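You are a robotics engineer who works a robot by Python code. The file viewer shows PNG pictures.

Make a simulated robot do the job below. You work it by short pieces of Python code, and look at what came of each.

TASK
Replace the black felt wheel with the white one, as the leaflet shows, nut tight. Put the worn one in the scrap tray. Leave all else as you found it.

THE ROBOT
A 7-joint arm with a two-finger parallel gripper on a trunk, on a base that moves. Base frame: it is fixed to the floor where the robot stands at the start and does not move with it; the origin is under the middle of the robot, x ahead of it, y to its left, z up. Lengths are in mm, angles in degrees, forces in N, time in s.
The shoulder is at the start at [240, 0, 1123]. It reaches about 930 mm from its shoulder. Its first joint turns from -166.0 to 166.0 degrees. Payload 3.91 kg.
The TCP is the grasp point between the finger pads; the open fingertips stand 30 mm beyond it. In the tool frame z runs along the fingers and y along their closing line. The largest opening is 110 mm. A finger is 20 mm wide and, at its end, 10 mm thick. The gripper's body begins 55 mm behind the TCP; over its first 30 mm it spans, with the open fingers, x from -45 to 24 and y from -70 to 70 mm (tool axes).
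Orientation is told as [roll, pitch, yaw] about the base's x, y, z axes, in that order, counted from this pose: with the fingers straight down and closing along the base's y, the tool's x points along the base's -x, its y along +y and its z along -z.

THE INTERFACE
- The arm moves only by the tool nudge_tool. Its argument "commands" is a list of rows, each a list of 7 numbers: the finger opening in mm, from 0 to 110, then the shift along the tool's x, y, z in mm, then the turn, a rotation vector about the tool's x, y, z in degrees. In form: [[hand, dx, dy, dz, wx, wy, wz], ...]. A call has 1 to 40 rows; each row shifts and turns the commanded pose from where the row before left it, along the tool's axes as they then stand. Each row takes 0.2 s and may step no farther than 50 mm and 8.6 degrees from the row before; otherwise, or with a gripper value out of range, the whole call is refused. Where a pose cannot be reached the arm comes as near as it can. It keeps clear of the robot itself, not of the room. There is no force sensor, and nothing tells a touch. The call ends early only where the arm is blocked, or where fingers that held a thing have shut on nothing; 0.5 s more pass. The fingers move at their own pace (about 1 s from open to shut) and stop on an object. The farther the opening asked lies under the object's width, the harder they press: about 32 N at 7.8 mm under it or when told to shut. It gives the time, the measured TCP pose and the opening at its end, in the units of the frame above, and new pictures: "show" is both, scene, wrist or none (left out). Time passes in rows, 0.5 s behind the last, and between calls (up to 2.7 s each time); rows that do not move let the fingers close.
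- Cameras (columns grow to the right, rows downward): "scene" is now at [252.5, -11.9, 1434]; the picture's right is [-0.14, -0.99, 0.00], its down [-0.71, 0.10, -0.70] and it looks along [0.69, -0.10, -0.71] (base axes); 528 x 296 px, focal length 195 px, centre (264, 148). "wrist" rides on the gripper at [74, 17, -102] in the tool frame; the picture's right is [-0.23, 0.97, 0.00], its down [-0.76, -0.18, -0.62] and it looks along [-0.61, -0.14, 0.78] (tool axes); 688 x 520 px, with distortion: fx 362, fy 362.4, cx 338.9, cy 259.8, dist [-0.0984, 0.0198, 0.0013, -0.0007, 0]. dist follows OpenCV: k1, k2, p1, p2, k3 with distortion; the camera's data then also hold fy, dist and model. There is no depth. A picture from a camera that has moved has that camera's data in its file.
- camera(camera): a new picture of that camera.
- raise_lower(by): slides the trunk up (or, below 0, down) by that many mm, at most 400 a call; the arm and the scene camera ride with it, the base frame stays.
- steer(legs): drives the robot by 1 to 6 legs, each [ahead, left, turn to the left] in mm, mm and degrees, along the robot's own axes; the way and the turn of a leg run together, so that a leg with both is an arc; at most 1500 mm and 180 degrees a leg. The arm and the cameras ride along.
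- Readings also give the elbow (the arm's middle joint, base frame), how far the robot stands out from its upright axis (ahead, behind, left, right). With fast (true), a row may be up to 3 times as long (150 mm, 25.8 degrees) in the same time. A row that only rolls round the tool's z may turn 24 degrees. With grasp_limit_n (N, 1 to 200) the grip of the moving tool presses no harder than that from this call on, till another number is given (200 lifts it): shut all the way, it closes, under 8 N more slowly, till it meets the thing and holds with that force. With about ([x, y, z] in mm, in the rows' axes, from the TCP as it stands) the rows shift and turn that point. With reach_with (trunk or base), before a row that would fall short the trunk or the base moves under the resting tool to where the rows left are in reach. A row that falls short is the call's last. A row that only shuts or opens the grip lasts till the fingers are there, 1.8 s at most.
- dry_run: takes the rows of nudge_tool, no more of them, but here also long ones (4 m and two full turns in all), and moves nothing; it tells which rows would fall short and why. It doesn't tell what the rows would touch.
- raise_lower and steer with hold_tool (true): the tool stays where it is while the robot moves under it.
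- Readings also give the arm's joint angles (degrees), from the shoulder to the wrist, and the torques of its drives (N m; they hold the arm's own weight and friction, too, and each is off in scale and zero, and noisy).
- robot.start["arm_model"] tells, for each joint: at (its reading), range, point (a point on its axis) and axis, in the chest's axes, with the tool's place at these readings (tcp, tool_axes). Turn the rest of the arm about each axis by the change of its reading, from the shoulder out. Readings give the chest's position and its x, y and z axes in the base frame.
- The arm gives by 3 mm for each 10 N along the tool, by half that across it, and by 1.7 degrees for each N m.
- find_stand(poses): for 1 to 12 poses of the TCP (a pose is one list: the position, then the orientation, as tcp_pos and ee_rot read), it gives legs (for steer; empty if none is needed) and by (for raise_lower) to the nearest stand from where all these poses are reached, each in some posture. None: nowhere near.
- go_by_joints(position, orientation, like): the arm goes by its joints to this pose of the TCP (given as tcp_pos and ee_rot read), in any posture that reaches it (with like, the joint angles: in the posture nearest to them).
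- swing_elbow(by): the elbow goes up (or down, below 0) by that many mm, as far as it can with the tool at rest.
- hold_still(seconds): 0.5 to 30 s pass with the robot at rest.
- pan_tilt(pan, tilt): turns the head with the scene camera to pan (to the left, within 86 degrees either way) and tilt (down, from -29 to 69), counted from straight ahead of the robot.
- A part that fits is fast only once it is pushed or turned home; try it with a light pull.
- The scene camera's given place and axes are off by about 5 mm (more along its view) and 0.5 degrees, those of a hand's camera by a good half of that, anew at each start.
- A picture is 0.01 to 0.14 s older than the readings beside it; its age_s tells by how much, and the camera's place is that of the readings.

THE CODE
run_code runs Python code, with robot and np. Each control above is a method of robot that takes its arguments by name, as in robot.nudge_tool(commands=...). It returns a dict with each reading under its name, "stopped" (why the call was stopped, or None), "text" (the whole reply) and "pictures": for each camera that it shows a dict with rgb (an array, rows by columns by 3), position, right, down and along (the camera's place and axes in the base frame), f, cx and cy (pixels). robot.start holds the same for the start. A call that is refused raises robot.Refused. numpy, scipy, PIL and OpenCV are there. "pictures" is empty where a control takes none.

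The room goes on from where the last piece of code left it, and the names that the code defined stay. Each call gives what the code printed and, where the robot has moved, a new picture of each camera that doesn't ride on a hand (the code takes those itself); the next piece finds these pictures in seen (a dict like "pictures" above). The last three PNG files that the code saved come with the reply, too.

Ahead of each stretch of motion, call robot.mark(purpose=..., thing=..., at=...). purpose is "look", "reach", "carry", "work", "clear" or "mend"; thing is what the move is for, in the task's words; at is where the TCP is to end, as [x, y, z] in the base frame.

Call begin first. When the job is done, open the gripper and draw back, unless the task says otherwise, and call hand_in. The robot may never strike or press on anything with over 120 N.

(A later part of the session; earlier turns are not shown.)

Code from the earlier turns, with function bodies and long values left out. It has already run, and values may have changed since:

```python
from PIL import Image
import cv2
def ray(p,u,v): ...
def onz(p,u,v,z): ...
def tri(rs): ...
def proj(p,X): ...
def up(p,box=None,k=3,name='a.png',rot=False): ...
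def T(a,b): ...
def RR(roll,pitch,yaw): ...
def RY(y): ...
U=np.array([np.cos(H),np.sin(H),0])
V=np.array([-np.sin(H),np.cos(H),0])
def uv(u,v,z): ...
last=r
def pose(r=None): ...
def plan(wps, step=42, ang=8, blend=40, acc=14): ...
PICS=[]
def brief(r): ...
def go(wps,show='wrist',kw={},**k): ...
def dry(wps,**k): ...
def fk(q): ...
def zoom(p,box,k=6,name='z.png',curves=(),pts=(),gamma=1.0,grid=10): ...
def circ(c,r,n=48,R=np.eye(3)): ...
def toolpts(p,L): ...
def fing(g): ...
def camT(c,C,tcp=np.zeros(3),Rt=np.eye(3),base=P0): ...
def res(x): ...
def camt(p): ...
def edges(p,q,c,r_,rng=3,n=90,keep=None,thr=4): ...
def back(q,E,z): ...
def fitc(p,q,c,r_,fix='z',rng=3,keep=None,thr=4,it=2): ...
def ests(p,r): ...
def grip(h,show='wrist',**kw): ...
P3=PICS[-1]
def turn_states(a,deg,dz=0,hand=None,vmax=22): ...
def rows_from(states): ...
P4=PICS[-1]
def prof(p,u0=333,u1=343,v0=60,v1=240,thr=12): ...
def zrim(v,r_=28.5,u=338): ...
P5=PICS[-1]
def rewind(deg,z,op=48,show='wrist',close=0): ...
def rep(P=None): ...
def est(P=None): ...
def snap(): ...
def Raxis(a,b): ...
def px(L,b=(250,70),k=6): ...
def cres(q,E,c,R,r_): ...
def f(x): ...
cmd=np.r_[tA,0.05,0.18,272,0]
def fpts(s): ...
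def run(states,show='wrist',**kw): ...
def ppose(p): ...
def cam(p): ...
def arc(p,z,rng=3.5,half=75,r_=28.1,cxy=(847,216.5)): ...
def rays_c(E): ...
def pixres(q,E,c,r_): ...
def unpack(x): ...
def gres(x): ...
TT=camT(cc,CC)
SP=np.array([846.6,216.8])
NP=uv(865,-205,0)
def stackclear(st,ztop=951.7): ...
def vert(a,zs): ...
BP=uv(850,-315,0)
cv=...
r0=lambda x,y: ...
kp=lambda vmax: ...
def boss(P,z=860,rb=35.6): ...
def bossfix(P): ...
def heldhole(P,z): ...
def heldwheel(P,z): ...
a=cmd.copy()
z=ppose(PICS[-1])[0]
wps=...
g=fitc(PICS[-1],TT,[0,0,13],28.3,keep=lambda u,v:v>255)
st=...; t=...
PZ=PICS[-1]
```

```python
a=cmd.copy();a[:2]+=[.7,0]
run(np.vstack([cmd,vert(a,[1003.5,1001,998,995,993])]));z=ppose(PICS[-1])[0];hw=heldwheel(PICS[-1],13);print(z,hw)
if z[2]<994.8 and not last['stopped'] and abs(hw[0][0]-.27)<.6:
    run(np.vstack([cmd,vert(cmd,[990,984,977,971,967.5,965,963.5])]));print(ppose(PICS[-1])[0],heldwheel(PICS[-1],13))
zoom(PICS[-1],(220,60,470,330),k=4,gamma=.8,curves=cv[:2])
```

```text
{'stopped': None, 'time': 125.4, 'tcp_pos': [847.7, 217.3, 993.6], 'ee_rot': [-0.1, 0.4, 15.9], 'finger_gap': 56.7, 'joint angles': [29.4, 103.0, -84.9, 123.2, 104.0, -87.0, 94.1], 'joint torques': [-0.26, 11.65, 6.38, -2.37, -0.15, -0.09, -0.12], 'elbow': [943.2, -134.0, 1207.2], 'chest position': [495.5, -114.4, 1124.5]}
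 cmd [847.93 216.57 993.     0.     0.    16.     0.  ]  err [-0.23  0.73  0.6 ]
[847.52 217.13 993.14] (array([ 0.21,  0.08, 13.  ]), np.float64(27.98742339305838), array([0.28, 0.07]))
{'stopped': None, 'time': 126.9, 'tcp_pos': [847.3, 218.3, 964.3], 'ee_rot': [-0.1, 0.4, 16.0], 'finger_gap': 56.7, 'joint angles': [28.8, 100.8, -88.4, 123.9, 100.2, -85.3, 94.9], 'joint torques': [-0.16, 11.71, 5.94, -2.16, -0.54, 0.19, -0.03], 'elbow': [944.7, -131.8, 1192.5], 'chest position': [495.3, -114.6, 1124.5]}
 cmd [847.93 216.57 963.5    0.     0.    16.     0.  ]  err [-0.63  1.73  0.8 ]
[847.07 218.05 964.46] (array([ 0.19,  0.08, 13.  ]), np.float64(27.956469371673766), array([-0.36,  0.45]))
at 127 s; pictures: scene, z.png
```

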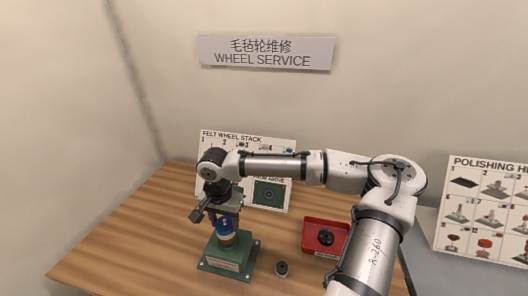

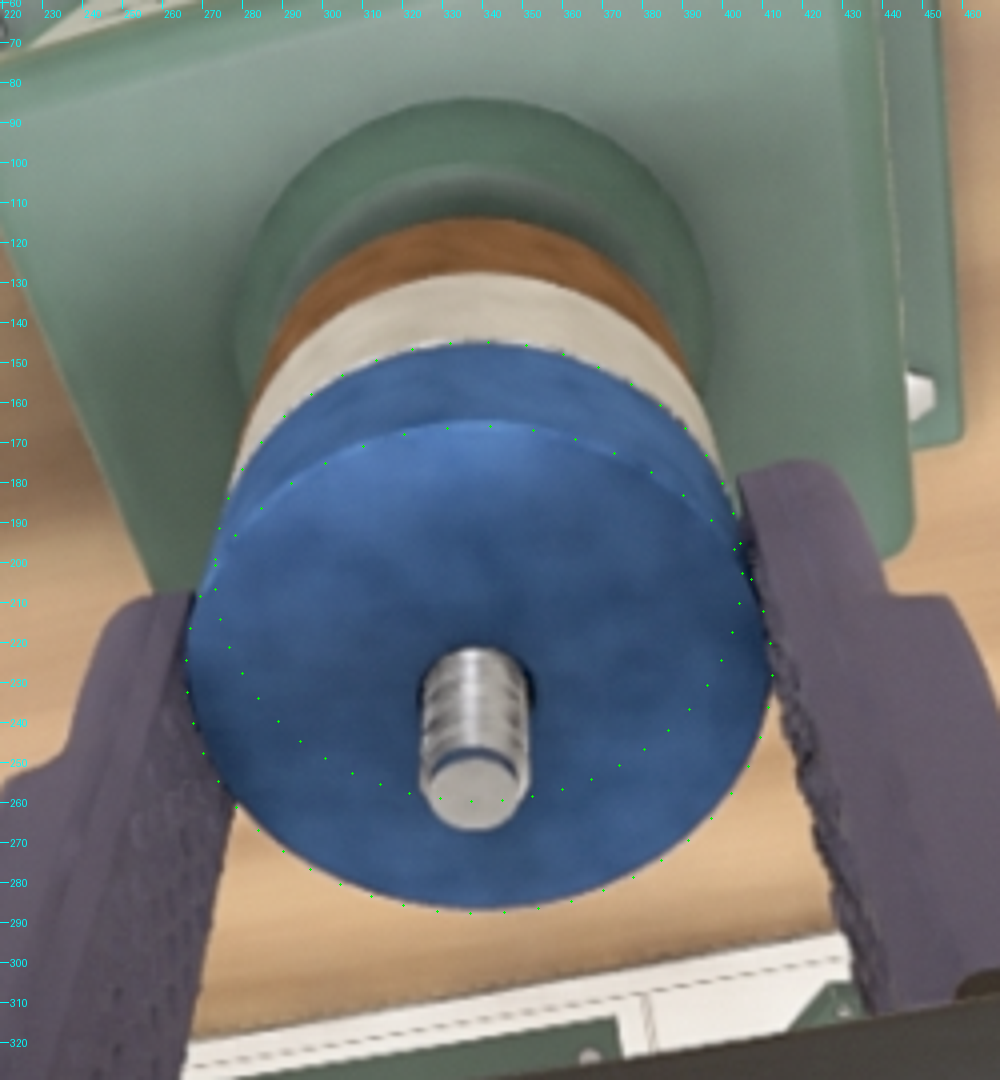

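```python
robot.mark(purpose='clear',thing='blue felt wheel',at=[SP[0],SP[1],1015])
grip(76)
robot.mark(purpose='reach',thing='nut',at=[NP[0],NP[1],819])
wps=[np.r_[cmd[:2],1024,0,0,20,76],np.r_[NP[:2]+V[:2]*30,1024,0,0,62,66],np.r_[NP[:2],870,0,0,106,56],np.r_[NP[:2],819,0,0,106,56]]
st=plan([cmd]+wps,blend=[30,70,20],acc=10)
t=robot.dry_run(commands=rows_from(st))['text'];print(len(st),t,stackclear(st))
if 'every row' in t and stackclear(st)>8:
    run(st);P_=PICS[-1];print(ppose(P_)[0])
    print(fitc(P_,TT,[0.5,0,12],5.15,rng=5)[:2], fitc(P3,TT,[0.5,0,12],5.15,rng=5)[:2])
    cvn=[proj(TT,circ([0.6,0,12+d],r_)) for d,r_ in((0,5.15),(0,18.2))]
    zoom(P_,(240,120,450,300),k=4,gamma=.7,curves=cvn)
```

```text
{'stopped': None, 'time': 127.6, 'tcp_pos': [847.8, 217.6, 962.5], 'ee_rot': [-0.1, 0.4, 16.0], 'finger_gap': 75.6, 'joint angles': [28.8, 100.7, -88.6, 123.9, 100.0, -85.2, 94.8], 'joint torques': [0.27, 11.55, 6.58, -1.06, 0.1, 0.03, -0.01], 'elbow': [944.0, -131.4, 1193.9], 'chest position': [495.6, -114.4, 1124.4]}
 cmd [847.93 216.57 963.5    0.     0.    16.    76.  ]  err [-0.13  1.03 -1.  ]
18 every row is in reach 8.905603199514019
{'stopped': None, 'time': 131.4, 'tcp_pos': [888.9, 42.0, 819.8], 'ee_rot': [-0.1, -0.1, 105.8], 'finger_gap': 58.1, 'joint angles': [62.0, 80.9, -104.8, 135.4, 73.1, -86.1, -14.7], 'joint torques': [0.39, 10.52, 5.52, 2.1, 0.05, -0.07, -0.02], 'elbow': [862.1, -318.3, 1055.2], 'chest position': [495.1, -115.4, 1123.5]}
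 cmd [887.92  42.92 819.     0.     0.   106.    56.  ]  err [ 0.98 -0.92  0.8 ]
[888.21  42.86 819.39]
(array([-0.01,  1.91, 12.  ]), np.float64(5.044508697170863)) (array([ 0.86, -0.13, 12.  ]), np.float64(5.152537678795218))
at 131 s; pictures: scene, z.png
```

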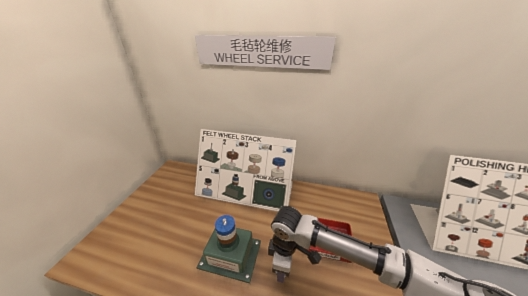

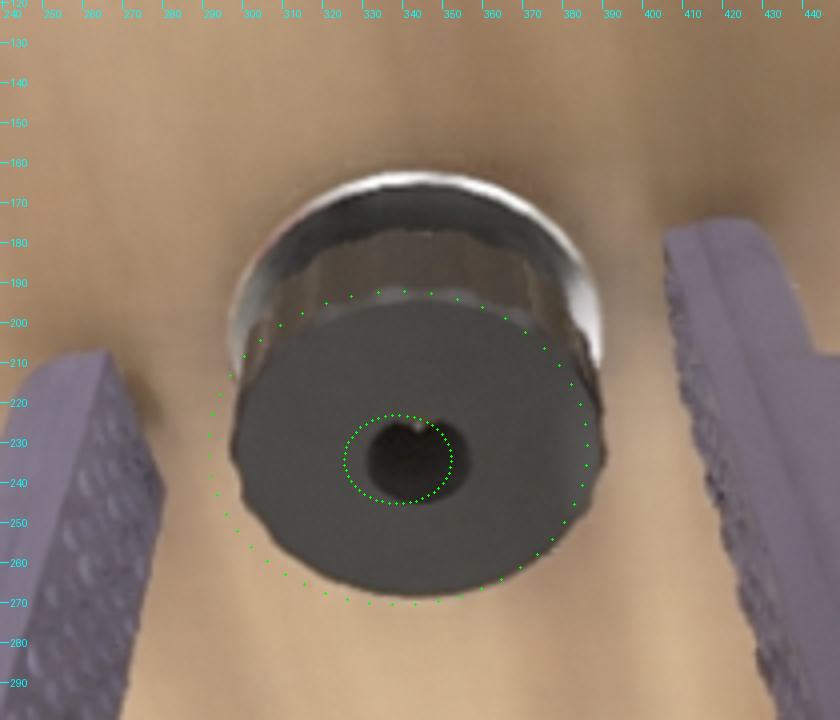

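```python
a=cmd.copy();a[:3]+=RR(*cmd[3:6])@[-.7,1.8,.9];a[6]=46;b=a.copy();b[6]=0
run(np.array([cmd,a,b]));P_=PICS[-1];zg=ppose(P_)[0][2];g=fitc(P_,TT,[0.5,0,12],5.15,rng=4);print(zg,g[:2])
def heldnut(P,z=12):
    g=fitc(P,TT,[0.3,0,z],5.15,keep=lambda u,v:v>226);t,R=ppose(P);return g[0],round(g[1],2),(t+R@(g[0]+[0,0,26]))[:2]-bossfix(P),t
if last['finger_gap']>33:
    robot.mark(purpose='carry',thing='nut',at=[SP[0],SP[1],996])
    xy=np.array([847,216.4])
    st=plan([cmd,np.r_[cmd[:2],860,0,0,108,0],np.r_[NP[:2]+V[:2]*25,1030,0,0,190,0],np.r_[xy,1032,0,0,270,0],np.r_[xy,1011,0,0,272,0]],blend=[20,90,14],step=36,ang=8.2,acc=8)
    t=robot.dry_run(commands=rows_from(st))['text'];print(len(st),t)
    if 'every row' in t: run(st)
PNa=PICS[-1];print(heldnut(PNa));print('ref',heldnut(P5),heldnut(P4))
zoom(PNa,(220,60,470,330),k=3,gamma=.8,curves=cvn)
```

```text
{'stopped': None, 'time': 132.7, 'tcp_pos': [887.0, 43.3, 818.8], 'ee_rot': [-0.1, 0.0, 105.8], 'finger_gap': 36.9, 'joint angles': [61.9, 80.8, -105.1, 135.6, 72.7, -86.1, -14.3], 'joint torques': [0.1, 10.55, 5.62, 1.98, 0.15, 0.02, -0.06], 'elbow': [860.0, -316.2, 1054.9], 'chest position': [495.1, -115.4, 1123.5]}
 cmd [886.    43.09 818.1    0.     0.   106.     0.  ]  err [1.   0.21 0.7 ]
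818.0617767884455 (array([ 0.24,  0.08, 12.  ]), np.float64(5.115179558624289))
26 every row is in reach
{'stopped': None, 'time': 138.2, 'tcp_pos': [845.3, 217.0, 1012.0], 'ee_rot': [0.0, -0.1, -88.1], 'finger_gap': 36.9, 'joint angles': [27.8, 95.0, -77.8, 122.8, 100.9, -97.5, -159.6], 'joint torques': [-0.45, 12.03, 6.66, -1.74, 0.06, 0.05, -0.05], 'elbow': [950.4, -127.0, 1162.7], 'chest position': [495.5, -113.4, 1123.9]}
 cmd [ 847.   216.4 1011.     0.     0.   272.     0. ]  err [-1.7  0.6  1. ]
(array([ 0.31,  0.06, 12.  ]), np.float64(5.09), array([-0.58,  0.48]), array([ 845.66,  216.86, 1011.46]))
ref (array([ 0.77, -0.25, 12.  ]), np.float64(5.04), array([-0.13, -0.16]), array([846.59, 215.6 , 990.63])) (array([ 0.87, -0.08, 12.  ]), np.float64(5.17), array([-0.02, -0.06]), array([847.73, 216.45, 989.19]))
at 138 s; pictures: scene, z.png
```

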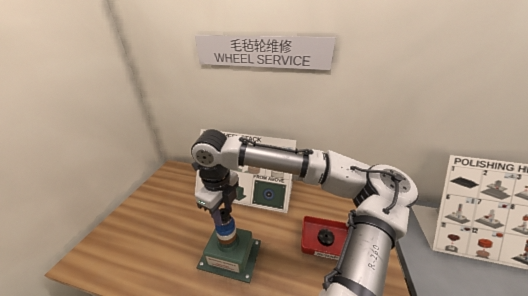

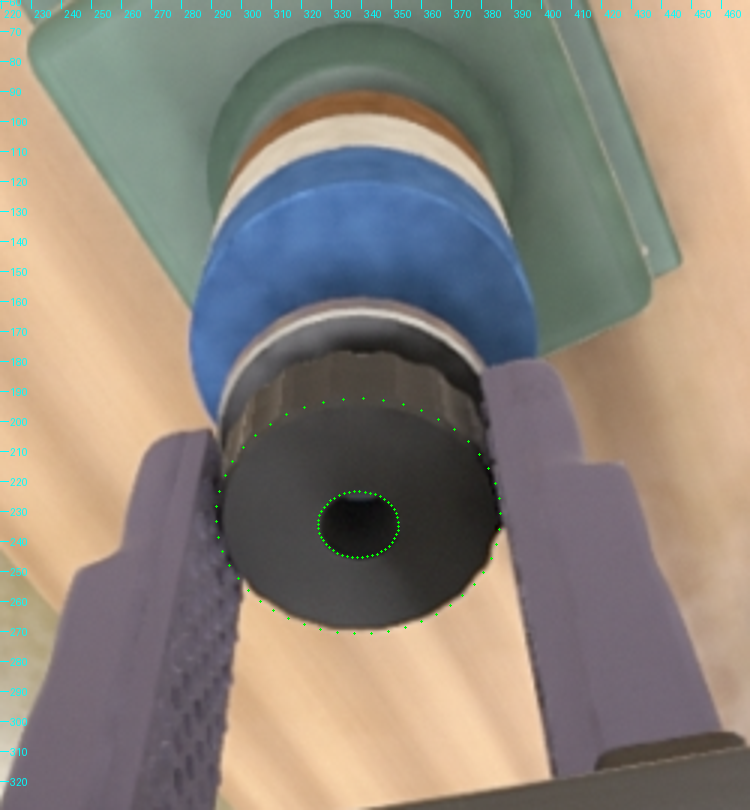

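```python
a=cmd.copy();a[:2]+=[.3,-.6]
run(np.vstack([cmd,vert(a,[1009,1006.5,1004,1001.5,999,997,995])]));print(heldnut(PICS[-1]));rep()
zoom(PICS[-1],(220,60,470,330),k=3,gamma=.8,curves=cvn)
```

```text
{'stopped': None, 'time': 139.7, 'tcp_pos': [846.5, 216.9, 998.6], 'ee_rot': [0.0, 0.0, -88.1], 'finger_gap': 36.9, 'joint angles': [28.2, 94.6, -79.6, 123.3, 99.6, -96.0, -159.8], 'joint torques': [1.07, 10.99, 4.46, -0.74, 0.1, -0.56, -0.08], 'elbow': [949.9, -124.6, 1160.3], 'chest position': [495.0, -114.2, 1123.8]}
 cmd [847.3 215.8 995.    0.    0.  272.    0. ]  err [-0.8  1.1  3.6]
(array([ 0.48,  0.08, 12.  ]), np.float64(5.09), array([0.19, 0.97]), array([846.56, 216.71, 998.09]))
 tcp [846.5 216.9 998.6]  from cam [846.16 216.27 997.8 ]  fk [847.04 216.8  997.99] [ -0.04   0.09 -88.11]
[71.96, 87.15, 91.43, 96.78, 105.47, 117.79, 130.76, 133.21, 153.48, 158.48, 161.95, 164.73, 170.87, 176.55, 225.76] [127.1, 116.52, 104.46, 87.18, 66.56, 48.64, 45.62]
(array([-0.7 , -0.12, 14.  ]), np.float64(5.142722101401556))
at 140 s; pictures: scene, z.png
```

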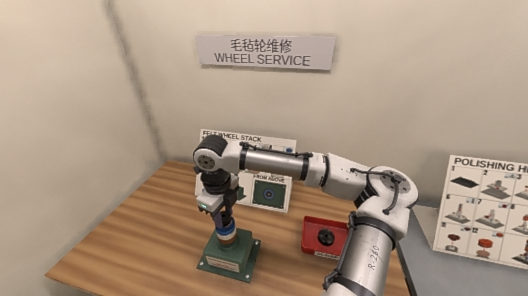

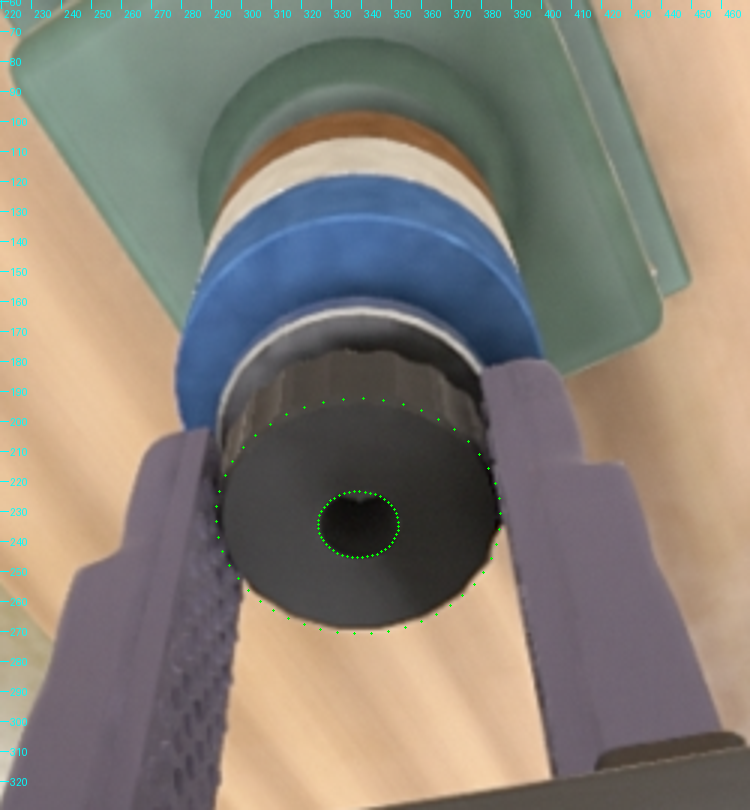

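```python
robot.mark(purpose='work',thing='nut',at=[847,216,996])
st=turn_states(cmd,-322,0,vmax=18);st[-1,:3]=[847.1,216,994.8]
run(st);print(heldnut(PICS[-1]));rep()
zoom(PICS[-1],(220,60,470,330),k=3,gamma=.8,curves=cvn)
```

```text
{'stopped': None, 'time': 143.9, 'tcp_pos': [846.0, 215.8, 996.4], 'ee_rot': [0.0, 0.1, -49.9], 'finger_gap': 36.9, 'joint angles': [30.0, 111.1, -88.5, 123.4, 108.7, -79.6, 157.9], 'joint torques': [0.59, 11.24, 4.0, -1.86, 0.11, -0.51, -0.03], 'elbow': [921.7, -134.1, 1254.7], 'chest position': [493.7, -115.0, 1125.2]}
 cmd [847.1 216.  994.8   0.    0.  -50.    0. ]  err [-1.1 -0.2  1.6]
(array([ 0.49,  0.14, 12.  ]), np.float64(5.08), array([-0.33,  0.79]), array([846.49, 216.47, 996.58]))
 tcp [846.  215.8 996.4]  from cam [846.79 216.85 997.27]  fk [846.72 216.62 996.17] [ -0.03   0.18 -49.86]
[72.08, 92.15, 97.1, 102.1, 106.57, 118.93, 132.31, 135.0, 158.47, 161.91, 164.81, 176.39, 194.19, 225.61] [114.84, 103.78, 93.58, 85.16, 64.86, 46.72, 43.46]
(array([-0.69, -0.06, 14.  ]), np.float64(5.131057911580354))
at 144 s; pictures: scene, z.png
```

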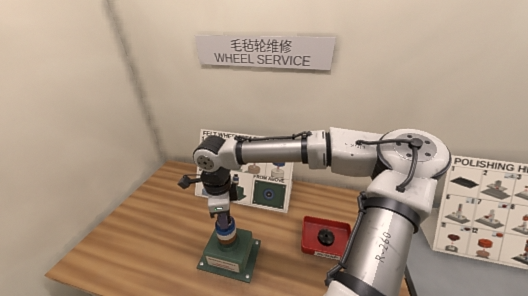

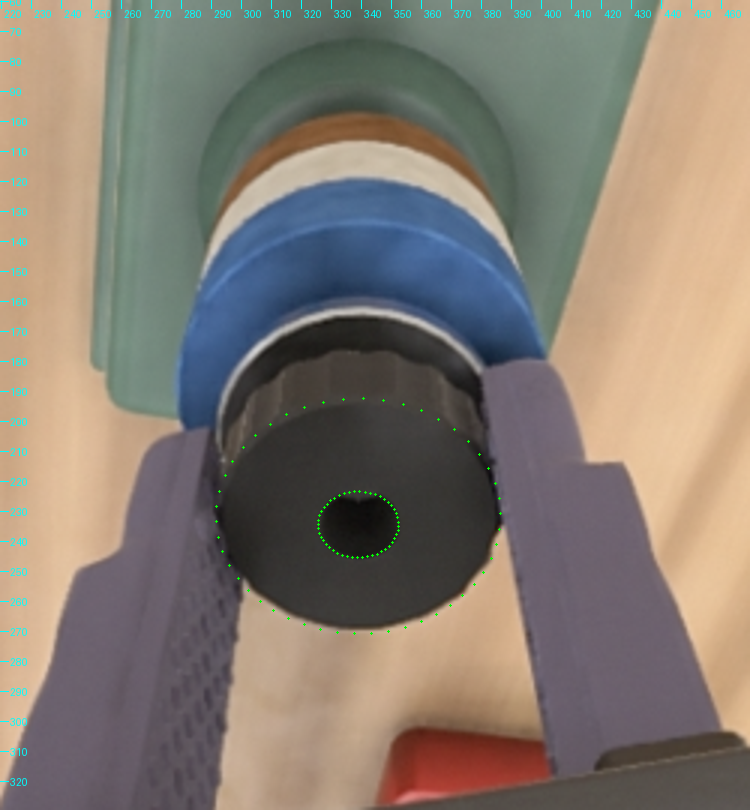

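```python
zc=996.0;prev=996.6
for i in range(3):
    robot.mark(purpose='work',thing='nut',at=[847,216,zc-1.4])
    rewind(322,zc,show='none')
    if last['stopped'] or last['finger_gap']<33: break
    run(turn_states(cmd,-322,-1.7));h_=heldnut(PICS[-1]);print(h_);e=prof(PICS[-1]);print(e)
    if last['stopped'] or abs(last['joint torques'][6])>.3: break
    zc-=1.34
zoom(PICS[-1],(220,60,470,330),k=3,gamma=.8,curves=cvn)
```

```text
{'stopped': None, 'time': 148.9, 'tcp_pos': [846.5, 216.5, 996.5], 'ee_rot': [0.2, -0.2, -88.3], 'finger_gap': 36.9, 'joint angles': [27.2, 90.1, -77.6, 123.4, 96.9, -100.5, -159.0], 'joint torques': [-0.15, 12.34, 6.62, -1.13, -0.02, -0.04, -0.05], 'elbow': [949.6, -124.0, 1132.5], 'chest position': [493.9, -115.0, 1125.1]}
 cmd [847.1 216.  996.    0.    0.  272.    0. ]  err [-0.6  0.5  0.5]
{'stopped': None, 'time': 152.5, 'tcp_pos': [847.2, 216.2, 995.0], 'ee_rot': [0.2, 0.0, -50.0], 'finger_gap': 36.9, 'joint angles': [29.9, 109.9, -88.2, 123.6, 107.6, -80.4, 158.7], 'joint torques': [-0.18, 11.5, 6.2, -2.29, 0.22, 0.15, -0.06], 'elbow': [928.4, -131.3, 1249.2], 'chest position': [493.9, -115.0, 1125.3]}
 cmd [847.1 216.  994.3   0.    0.  -50.    0. ]  err [0.1 0.2 0.7]
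(array([ 0.09,  0.  , 12.  ]), np.float64(5.14), array([-0.14,  0.29]), array([846.43, 216.69, 994.29]))
[72.6, 92.48, 97.95, 103.06, 107.5, 120.01, 133.92, 136.23, 154.2, 159.13, 162.58, 165.22, 176.82, 194.93, 226.29]
{'stopped': None, 'time': 157.5, 'tcp_pos': [846.7, 217.1, 996.8], 'ee_rot': [-0.2, -0.1, -87.8], 'finger_gap': 36.9, 'joint angles': [27.3, 89.9, -77.7, 123.4, 96.8, -100.3, -159.3], 'joint torques': [-0.02, 12.3, 6.73, -0.93, 0.05, -0.04, -0.03], 'elbow': [949.5, -121.9, 1133.0], 'chest position': [495.8, -114.0, 1125.0]}
 cmd [847.1  216.   994.66   0.     0.   272.     0.  ]  err [-0.4   1.1   2.14]
{'stopped': None, 'time': 161.1, 'tcp_pos': [846.3, 216.3, 994.4], 'ee_rot': [-0.1, 0.0, -50.4], 'finger_gap': 36.9, 'joint angles': [29.7, 109.3, -88.1, 123.5, 107.3, -81.1, 159.1], 'joint torques': [-0.37, 10.97, 5.13, -0.91, 0.76, -0.05, -0.09], 'elbow': [928.9, -130.5, 1241.9], 'chest position': [496.0, -114.0, 1124.6]}
 cmd [847.1  216.   992.96   0.     0.   -50.     0.  ]  err [-0.8   0.3   1.44]
(array([ 0.38,  0.11, 12.  ]), np.float64(5.1), array([-0.39,  0.69]), array([846.34, 216.69, 993.7 ]))
[72.7, 92.56, 98.2, 103.37, 108.07, 120.8, 137.1, 154.28, 158.94, 162.1, 164.91, 176.25, 194.64, 225.94]
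{'stopped': None, 'time': 166.3, 'tcp_pos': [846.2, 215.9, 994.8], 'ee_rot': [0.1, -0.1, -87.8], 'finger_gap': 37.0, 'joint angles': [27.3, 89.8, -77.8, 123.5, 96.6, -100.4, -159.3], 'joint torques': [-0.08, 12.4, 6.39, -0.67, 0.09, -0.05, -0.08], 'elbow': [949.3, -120.3, 1130.6], 'chest position': [495.8, -114.0, 1125.2]}
 cmd [847.1  216.   993.32   0.     0.   272.     0.  ]  err [-0.9  -0.1   1.48]
{'stopped': None, 'time': 169.9, 'tcp_pos': [846.0, 216.6, 992.1], 'ee_rot': [0.1, -0.1, -50.1], 'finger_gap': 37.0, 'joint angles': [29.7, 108.6, -87.8, 123.6, 106.7, -81.6, 159.1], 'joint torques': [0.21, 11.3, 5.31, -1.7, 0.26, 0.03, -0.05], 'elbow': [932.2, -133.2, 1241.9], 'chest position': [494.7, -114.4, 1125.3]}
 cmd [847.1  216.   991.62   0.     0.   -50.     0.  ]  err [-1.1   0.6   0.48]
(array([ 0.95,  0.13, 12.  ]), np.float64(5.07), array([-0.32,  0.78]), array([846.47, 216.25, 992.37]))
[72.05, 92.27, 97.91, 103.07, 107.67, 120.7, 137.06, 157.4, 160.84, 163.68, 174.95, 193.09, 222.79]
at 170 s; pictures: scene, z.png
```

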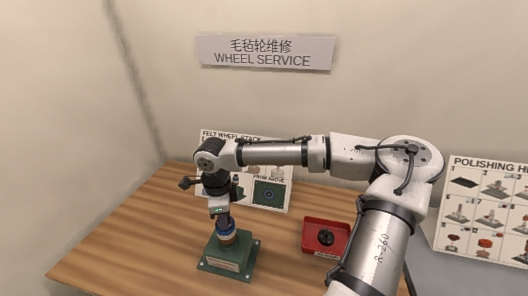

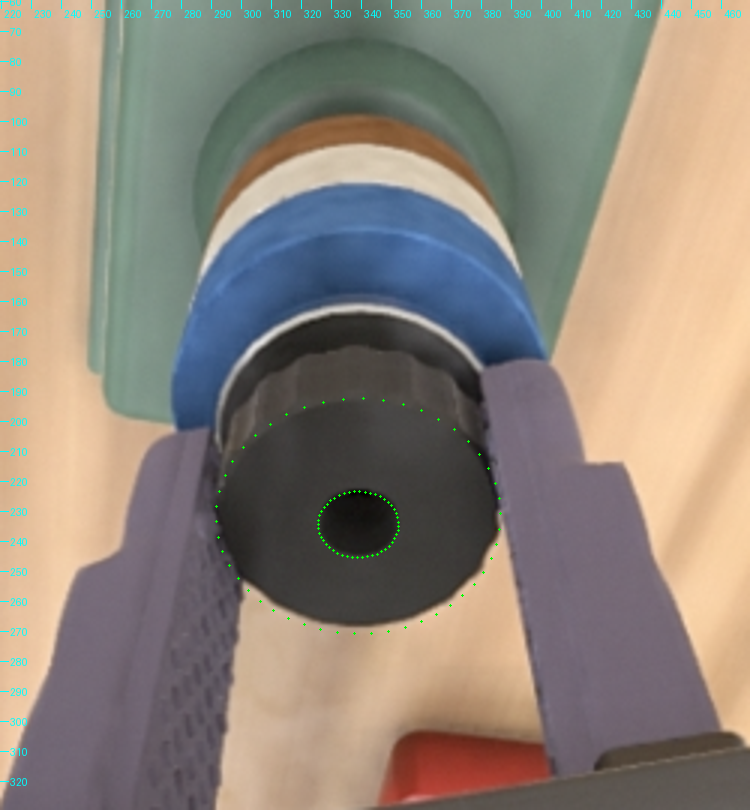

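```python
robot.mark(purpose='work',thing='nut',at=[847,216,990])
rewind(322,991.3);PR=PICS[-1];print(heldnut(PR),prof(PR))
run(turn_states(cmd,-322,-1.2,vmax=20));print(heldnut(PICS[-1]),prof(PICS[-1]))
def pair(Ps,box=(270,110,410,280),k=5,name='z.png',gamma=.6):
    a=np.hstack([p['rgb'][box[1]:box[3],box[0]:box[2]] for p in Ps]);a=(255*(a/255.)**gamma).astype(np.uint8)
    Image.fromarray(a).resize((a.shape[1]*k,a.shape[0]*k),Image.BICUBIC).save(name)
pair([P3,PR,PICS[-1]],k=4)
```

```text
{'stopped': None, 'time': 175.2, 'tcp_pos': [846.7, 216.6, 991.4], 'ee_rot': [0.0, 0.0, -87.8], 'finger_gap': 37.0, 'joint angles': [27.4, 89.4, -78.0, 123.7, 96.2, -100.3, -159.4], 'joint torques': [0.07, 12.39, 6.49, -0.69, 0.08, -0.01, -0.07], 'elbow': [951.1, -123.9, 1127.4], 'chest position': [496.5, -113.6, 1123.9]}
 cmd [847.1 216.  991.3   0.    0.  272.    0. ]  err [-0.4  0.6  0.1]
(array([ 0.63, -0.08, 12.  ]), np.float64(5.1), array([-0.07,  0.15]), array([846.7 , 216.37, 991.25])) [72.35, 88.01, 92.34, 98.0, 101.08, 107.31, 120.02, 124.36, 134.15, 136.83, 152.28, 154.77, 158.16, 161.18, 164.01, 169.84, 175.68, 223.54]
{'stopped': None, 'time': 179.2, 'tcp_pos': [847.2, 214.8, 989.5], 'ee_rot': [0.0, -0.2, -50.1], 'finger_gap': 37.0, 'joint angles': [29.6, 108.4, -88.2, 123.6, 106.4, -81.5, 159.2], 'joint torques': [-0.91, 11.51, 6.53, -1.96, 0.13, 0.66, -0.08], 'elbow': [929.9, -131.2, 1240.4], 'chest position': [496.7, -113.8, 1123.5]}
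 cmd [847.1 216.  990.1   0.    0.  -50.    0. ]  err [ 0.1 -1.2 -0.6]
(array([ 0.6 , -0.01, 12.  ]), np.float64(5.12), array([-0.09,  0.19]), array([847.15, 215.66, 990.  ])) [72.15, 92.52, 98.42, 103.46, 108.35, 118.18, 121.42, 138.41, 161.11, 163.97, 175.51, 193.82, 223.63]
at 179 s; pictures: scene, z.png
```

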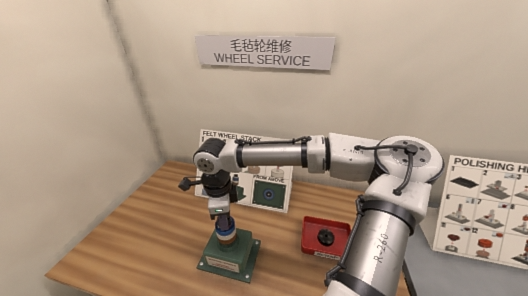

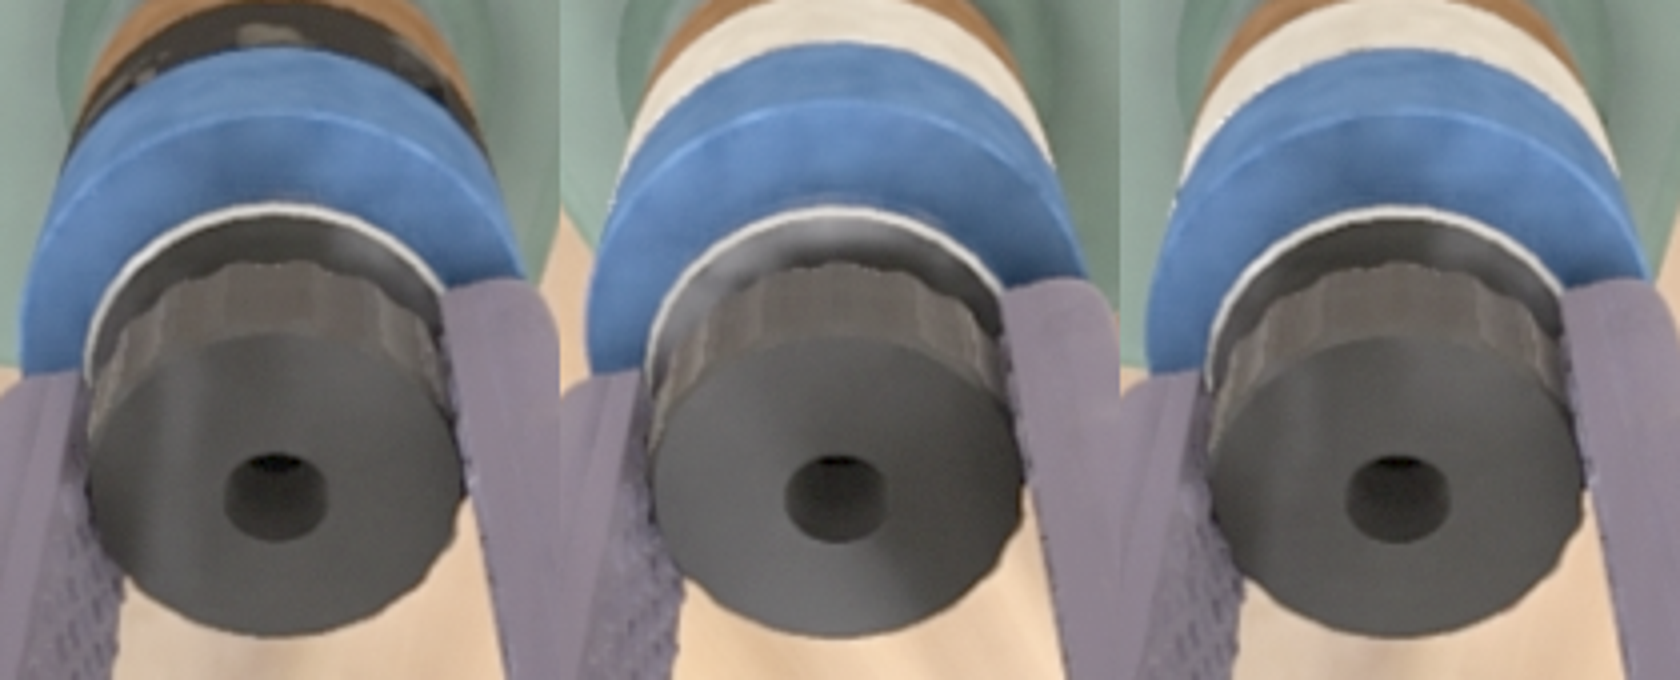

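```python
robot.mark(purpose='work',thing='nut',at=[847,216,989])
rewind(322,989.6);PR=PICS[-1];print(heldnut(PR),prof(PR));g0=last['finger_gap']
tot=0
for dg in (70,60,50,50,45,45):
    run(turn_states(cmd,-dg,-dg/240,vmax=14));tot+=dg;print(tot,heldnut(PICS[-1]),prof(PICS[-1]))
    if last['stopped'] or abs(last['joint torques'][6]+.06)>.12 or abs(last['finger_gap']-g0)>.35: break
pair([PR,PICS[-2],PICS[-1]],k=4)
```

```text
{'stopped': None, 'time': 183.9, 'tcp_pos': [846.8, 216.7, 990.7], 'ee_rot': [0.0, -0.2, -87.8], 'finger_gap': 36.6, 'joint angles': [27.3, 89.6, -78.4, 123.6, 96.2, -100.0, -159.5], 'joint torques': [-0.34, 12.17, 6.5, -0.65, 0.17, -0.01, -0.05], 'elbow': [948.2, -121.4, 1129.8], 'chest position': [496.5, -113.6, 1123.6]}
 cmd [847.1 216.  989.6   0.    0.  272.    0. ]  err [-0.3  0.7  1.1]
(array([-0.48, -0.2 , 12.  ]), np.float64(5.15), array([-0.1 , -0.18]), array([846.56, 216.92, 989.68])) [73.73, 89.52, 93.34, 95.56, 99.85, 102.7, 109.61, 122.56, 137.38, 139.94, 163.39, 166.1, 171.08, 178.05, 196.5, 226.05]
{'stopped': None, 'time': 185.5, 'tcp_pos': [846.7, 216.8, 990.4], 'ee_rot': [0.0, -0.2, -158.0], 'finger_gap': 36.6, 'joint angles': [28.0, 92.9, -80.2, 123.6, 98.1, -96.5, -89.7], 'joint torques': [-0.31, 12.26, 6.33, -0.89, 0.2, -0.01, -0.05], 'elbow': [950.3, -127.7, 1151.1], 'chest position': [495.1, -114.0, 1124.1]}
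 cmd [847.1  216.   989.31   0.     0.   202.     0.  ]  err [-0.4   0.8   1.09]
70 (array([-0.51, -0.12, 12.  ]), np.float64(5.19), array([-0.02, -0.16]), array([845.78, 217.17, 989.5 ])) [73.76, 90.03, 93.64, 99.98, 110.18, 122.9, 137.79, 140.37, 163.35, 166.15, 177.95, 226.08]
{'stopped': None, 'time': 187.0, 'tcp_pos': [846.7, 216.8, 990.2], 'ee_rot': [-0.1, -0.1, 142.2], 'finger_gap': 36.6, 'joint angles': [28.8, 96.6, -82.2, 123.7, 99.9, -92.5, -30.6], 'joint torques': [1.09, 12.66, 5.9, -1.15, 0.19, -0.77, -0.1], 'elbow': [947.5, -129.7, 1171.0], 'chest position': [495.0, -113.7, 1124.1]}
 cmd [847.1  216.   989.06   0.     0.   142.     0.  ]  err [-0.4   0.8   1.14]
130 (array([-0.52, -0.11, 12.  ]), np.float64(5.18), array([-0.45,  0.31]), array([846.18, 216.73, 989.16])) [93.33, 99.97, 111.36, 124.78, 141.95, 163.34, 166.14, 178.03, 226.1]
{'stopped': None, 'time': 188.9, 'tcp_pos': [847.3, 215.5, 989.7], 'ee_rot': [0.0, -0.1, 92.5], 'finger_gap': 36.6, 'joint angles': [29.2, 100.6, -84.2, 123.8, 101.9, -88.7, 18.5], 'joint torques': [0.45, 13.12, 8.85, -2.13, 0.16, -0.16, 0.1], 'elbow': [940.7, -131.7, 1194.8], 'chest position': [495.3, -113.9, 1123.9]}
 cmd [847.1  216.   988.85   0.     0.    92.     0.  ]  err [ 0.2  -0.5   0.85]
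180 (array([-0.52, -0.1 , 12.  ]), np.float64(5.19), array([-0.21,  0.74]), array([846.56, 216.67, 988.87])) [93.46, 100.33, 112.18, 125.93, 143.07, 163.37, 166.12, 178.08, 226.09]
at 189 s; pictures: scene, z.png
```

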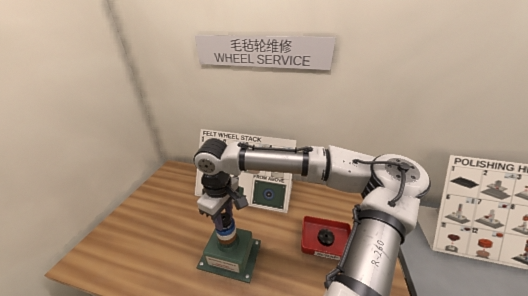

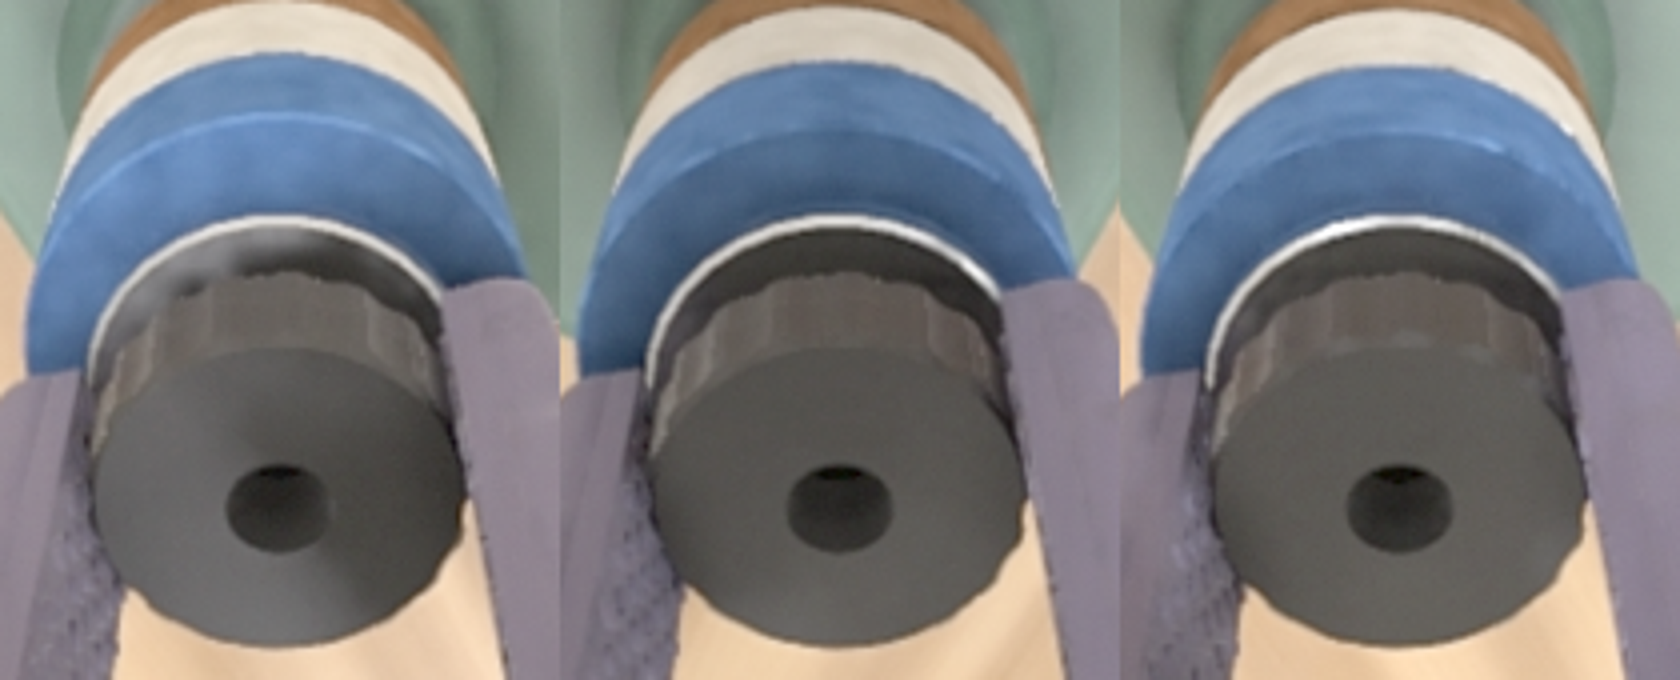

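```python
Pa=PICS[-1]
for dg in (16,16,16):
    run(turn_states(cmd,-dg,-dg/240));tot+=dg;print(tot,heldnut(PICS[-1]),prof(PICS[-1]))
    if last['stopped'] or last['joint torques'][6]>.6 or abs(last['finger_gap']-g0)>.35: break
pair([Pa,PICS[-2],PICS[-1]],k=4)
```

```text
{'stopped': None, 'time': 189.7, 'tcp_pos': [847.4, 216.0, 989.8], 'ee_rot': [0.0, -0.2, 76.2], 'finger_gap': 36.3, 'joint angles': [29.2, 101.8, -84.9, 123.7, 102.5, -87.5, 34.6], 'joint torques': [0.5, 12.67, 7.28, -1.92, 0.25, 0.04, -0.05], 'elbow': [942.0, -133.3, 1203.3], 'chest position': [495.2, -113.9, 1124.1]}
 cmd [847.1  216.   988.78   0.     0.    76.     0.  ]  err [0.3  0.   1.02]
196 (array([ 0.15, -0.15, 12.  ]), np.float64(5.18), array([0.09, 0.1 ]), array([846.92, 217.31, 989.15])) [72.85, 94.5, 99.21, 105.8, 111.04, 125.0, 139.93, 161.88, 164.83, 176.33, 224.68]
{'stopped': None, 'time': 190.4, 'tcp_pos': [847.3, 215.4, 990.1], 'ee_rot': [0.0, -0.2, 61.0], 'finger_gap': 36.8, 'joint angles': [29.4, 103.3, -85.6, 123.7, 103.4, -86.2, 49.4], 'joint torques': [0.1, 12.35, 7.49, -2.42, 0.01, -0.01, 0.55], 'elbow': [938.3, -132.0, 1209.1], 'chest position': [495.1, -113.9, 1124.1]}
 cmd [847.1  216.   988.72   0.     0.    60.     0.  ]  err [ 0.2  -0.6   1.38]
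212 (array([-0.28,  0.01, 12.  ]), np.float64(5.18), array([-0.19, -0.33]), array([846.87, 216.44, 989.68])) [74.37, 96.01, 100.32, 112.47, 125.99, 143.16, 163.16, 165.91, 177.69, 225.53]
{'stopped': None, 'time': 191.2, 'tcp_pos': [846.6, 216.6, 990.4], 'ee_rot': [0.0, -0.1, 44.6], 'finger_gap': 36.8, 'joint angles': [29.5, 105.0, -86.3, 123.6, 104.5, -84.7, 65.4], 'joint torques': [0.2, 12.58, 7.01, -2.62, 0.26, 0.05, 0.19], 'elbow': [937.8, -131.9, 1220.7], 'chest position': [494.3, -114.8, 1123.5]}
 cmd [847.1  216.   988.65   0.     0.    44.     0.  ]  err [-0.5   0.6   1.75]
228 (array([ 0.43,  0.03, 12.  ]), np.float64(5.15), array([-0.49, -0.29]), array([846.54, 217.18, 990.27])) [73.55, 94.75, 99.5, 104.06, 111.09, 124.82, 161.74, 164.59, 176.37, 224.02]
at 191 s; pictures: scene, z.png
```

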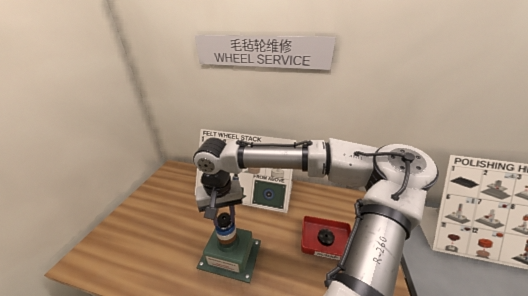

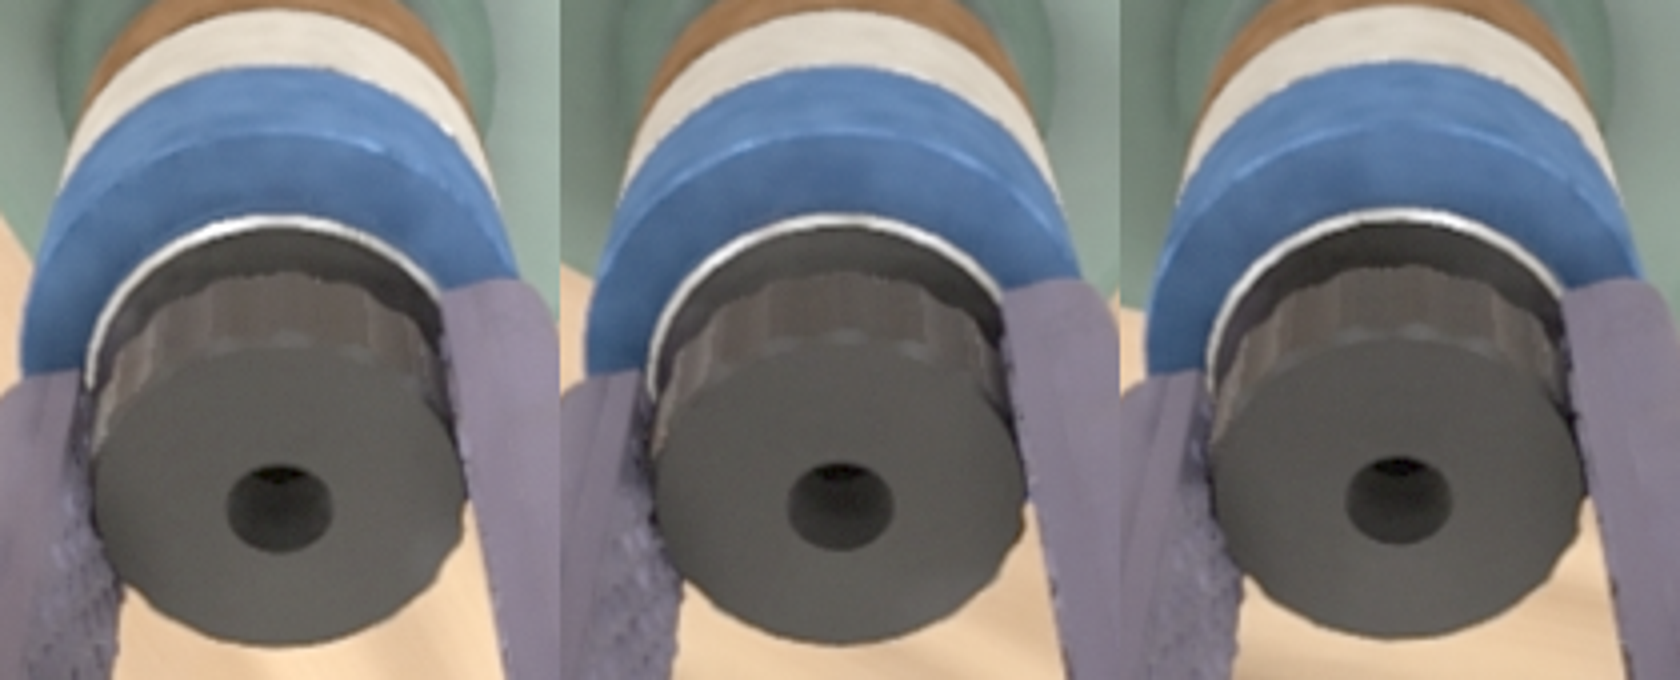

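```python
strips=[]
for P in PICS[-5:]:
    t,R=ppose(P);g=fitc(P,TT,[0,0,12],5.15,keep=lambda u,v:v>226)[0];c=t+R@g;q=cam(P)
    th=np.radians(np.arange(170,350,.15));zs=np.arange(-3,18,.15)
    X=np.stack([c[0]+17.9*np.cos(th)[None]+0*zs[:,None],c[1]+17.9*np.sin(th)[None]+0*zs[:,None],c[2]-zs[:,None]+0*th[None]],-1)
    uvp=proj(q,X.reshape(-1,3)).reshape(len(zs),len(th),2).astype(np.float32)
    im=cv2.remap(P['rgb'],uvp[...,0],uvp[...,1],cv2.INTER_CUBIC);strips.append(np.clip((im.astype(float)-15)*4,0,255).astype(np.uint8));print(P['rot'])
Image.fromarray(np.vstack(strips)).save('z.png')
```

```text
[ -0.1  -0.1 142.2]
[ 0.  -0.1 92.5]
[ 0.  -0.2 76.2]
[ 0.  -0.2 61. ]
[ 0.  -0.1 44.6]
at 191 s; pictures: z.png
```

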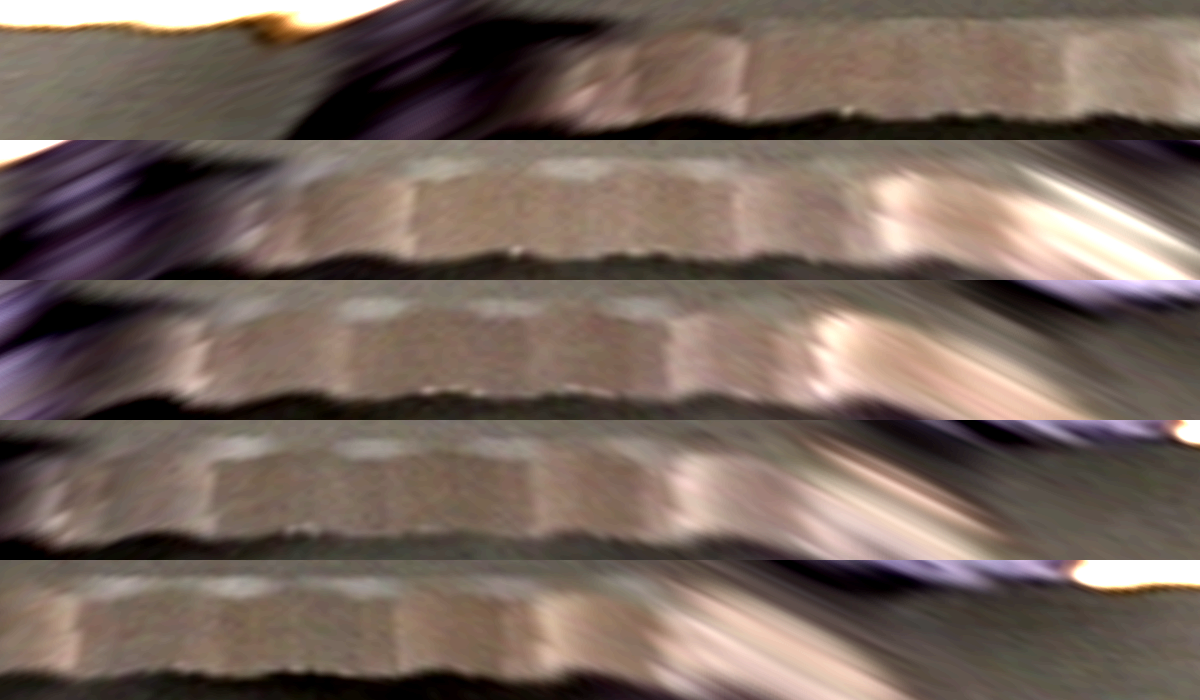

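```python
end=uv(815,-70,1100)
robot.mark(purpose='clear',thing='nut',at=list(end))
b=cmd.copy();b[6]=56
st=np.vstack([cmd,plan([b,np.r_[cmd[:2],1045,0,0,44,70],np.r_[end,0,0,16,90]],blend=24,acc=12)])
t=robot.dry_run(commands=rows_from(st))['text'];print(t)
if 'every row' in t: run(st,show='both')
up(PICS[-1],k=2,name='w.png',rot=True)
up(last['pictures']['scene'],box=(160,120,400,296),k=6,name='s.png')
```

```text
every row is in reach
{'stopped': None, 'time': 194.3, 'tcp_pos': [802.2, 158.0, 1101.4], 'ee_rot': [0.1, 0.0, 16.3], 'finger_gap': 88.9, 'joint angles': [38.1, 109.0, -65.7, 129.7, 120.0, -95.1, 97.0], 'joint torques': [-0.28, 9.81, 5.16, -3.58, 0.13, -0.01, -0.11], 'elbow': [915.9, -181.0, 1259.1], 'chest position': [495.4, -114.4, 1124.7]}
 cmd [ 802.45  158.76 1100.      0.      0.     16.     90.  ]  err [-0.25 -0.76  1.4 ]
at 194 s; pictures: scene, w.png, s.png
```

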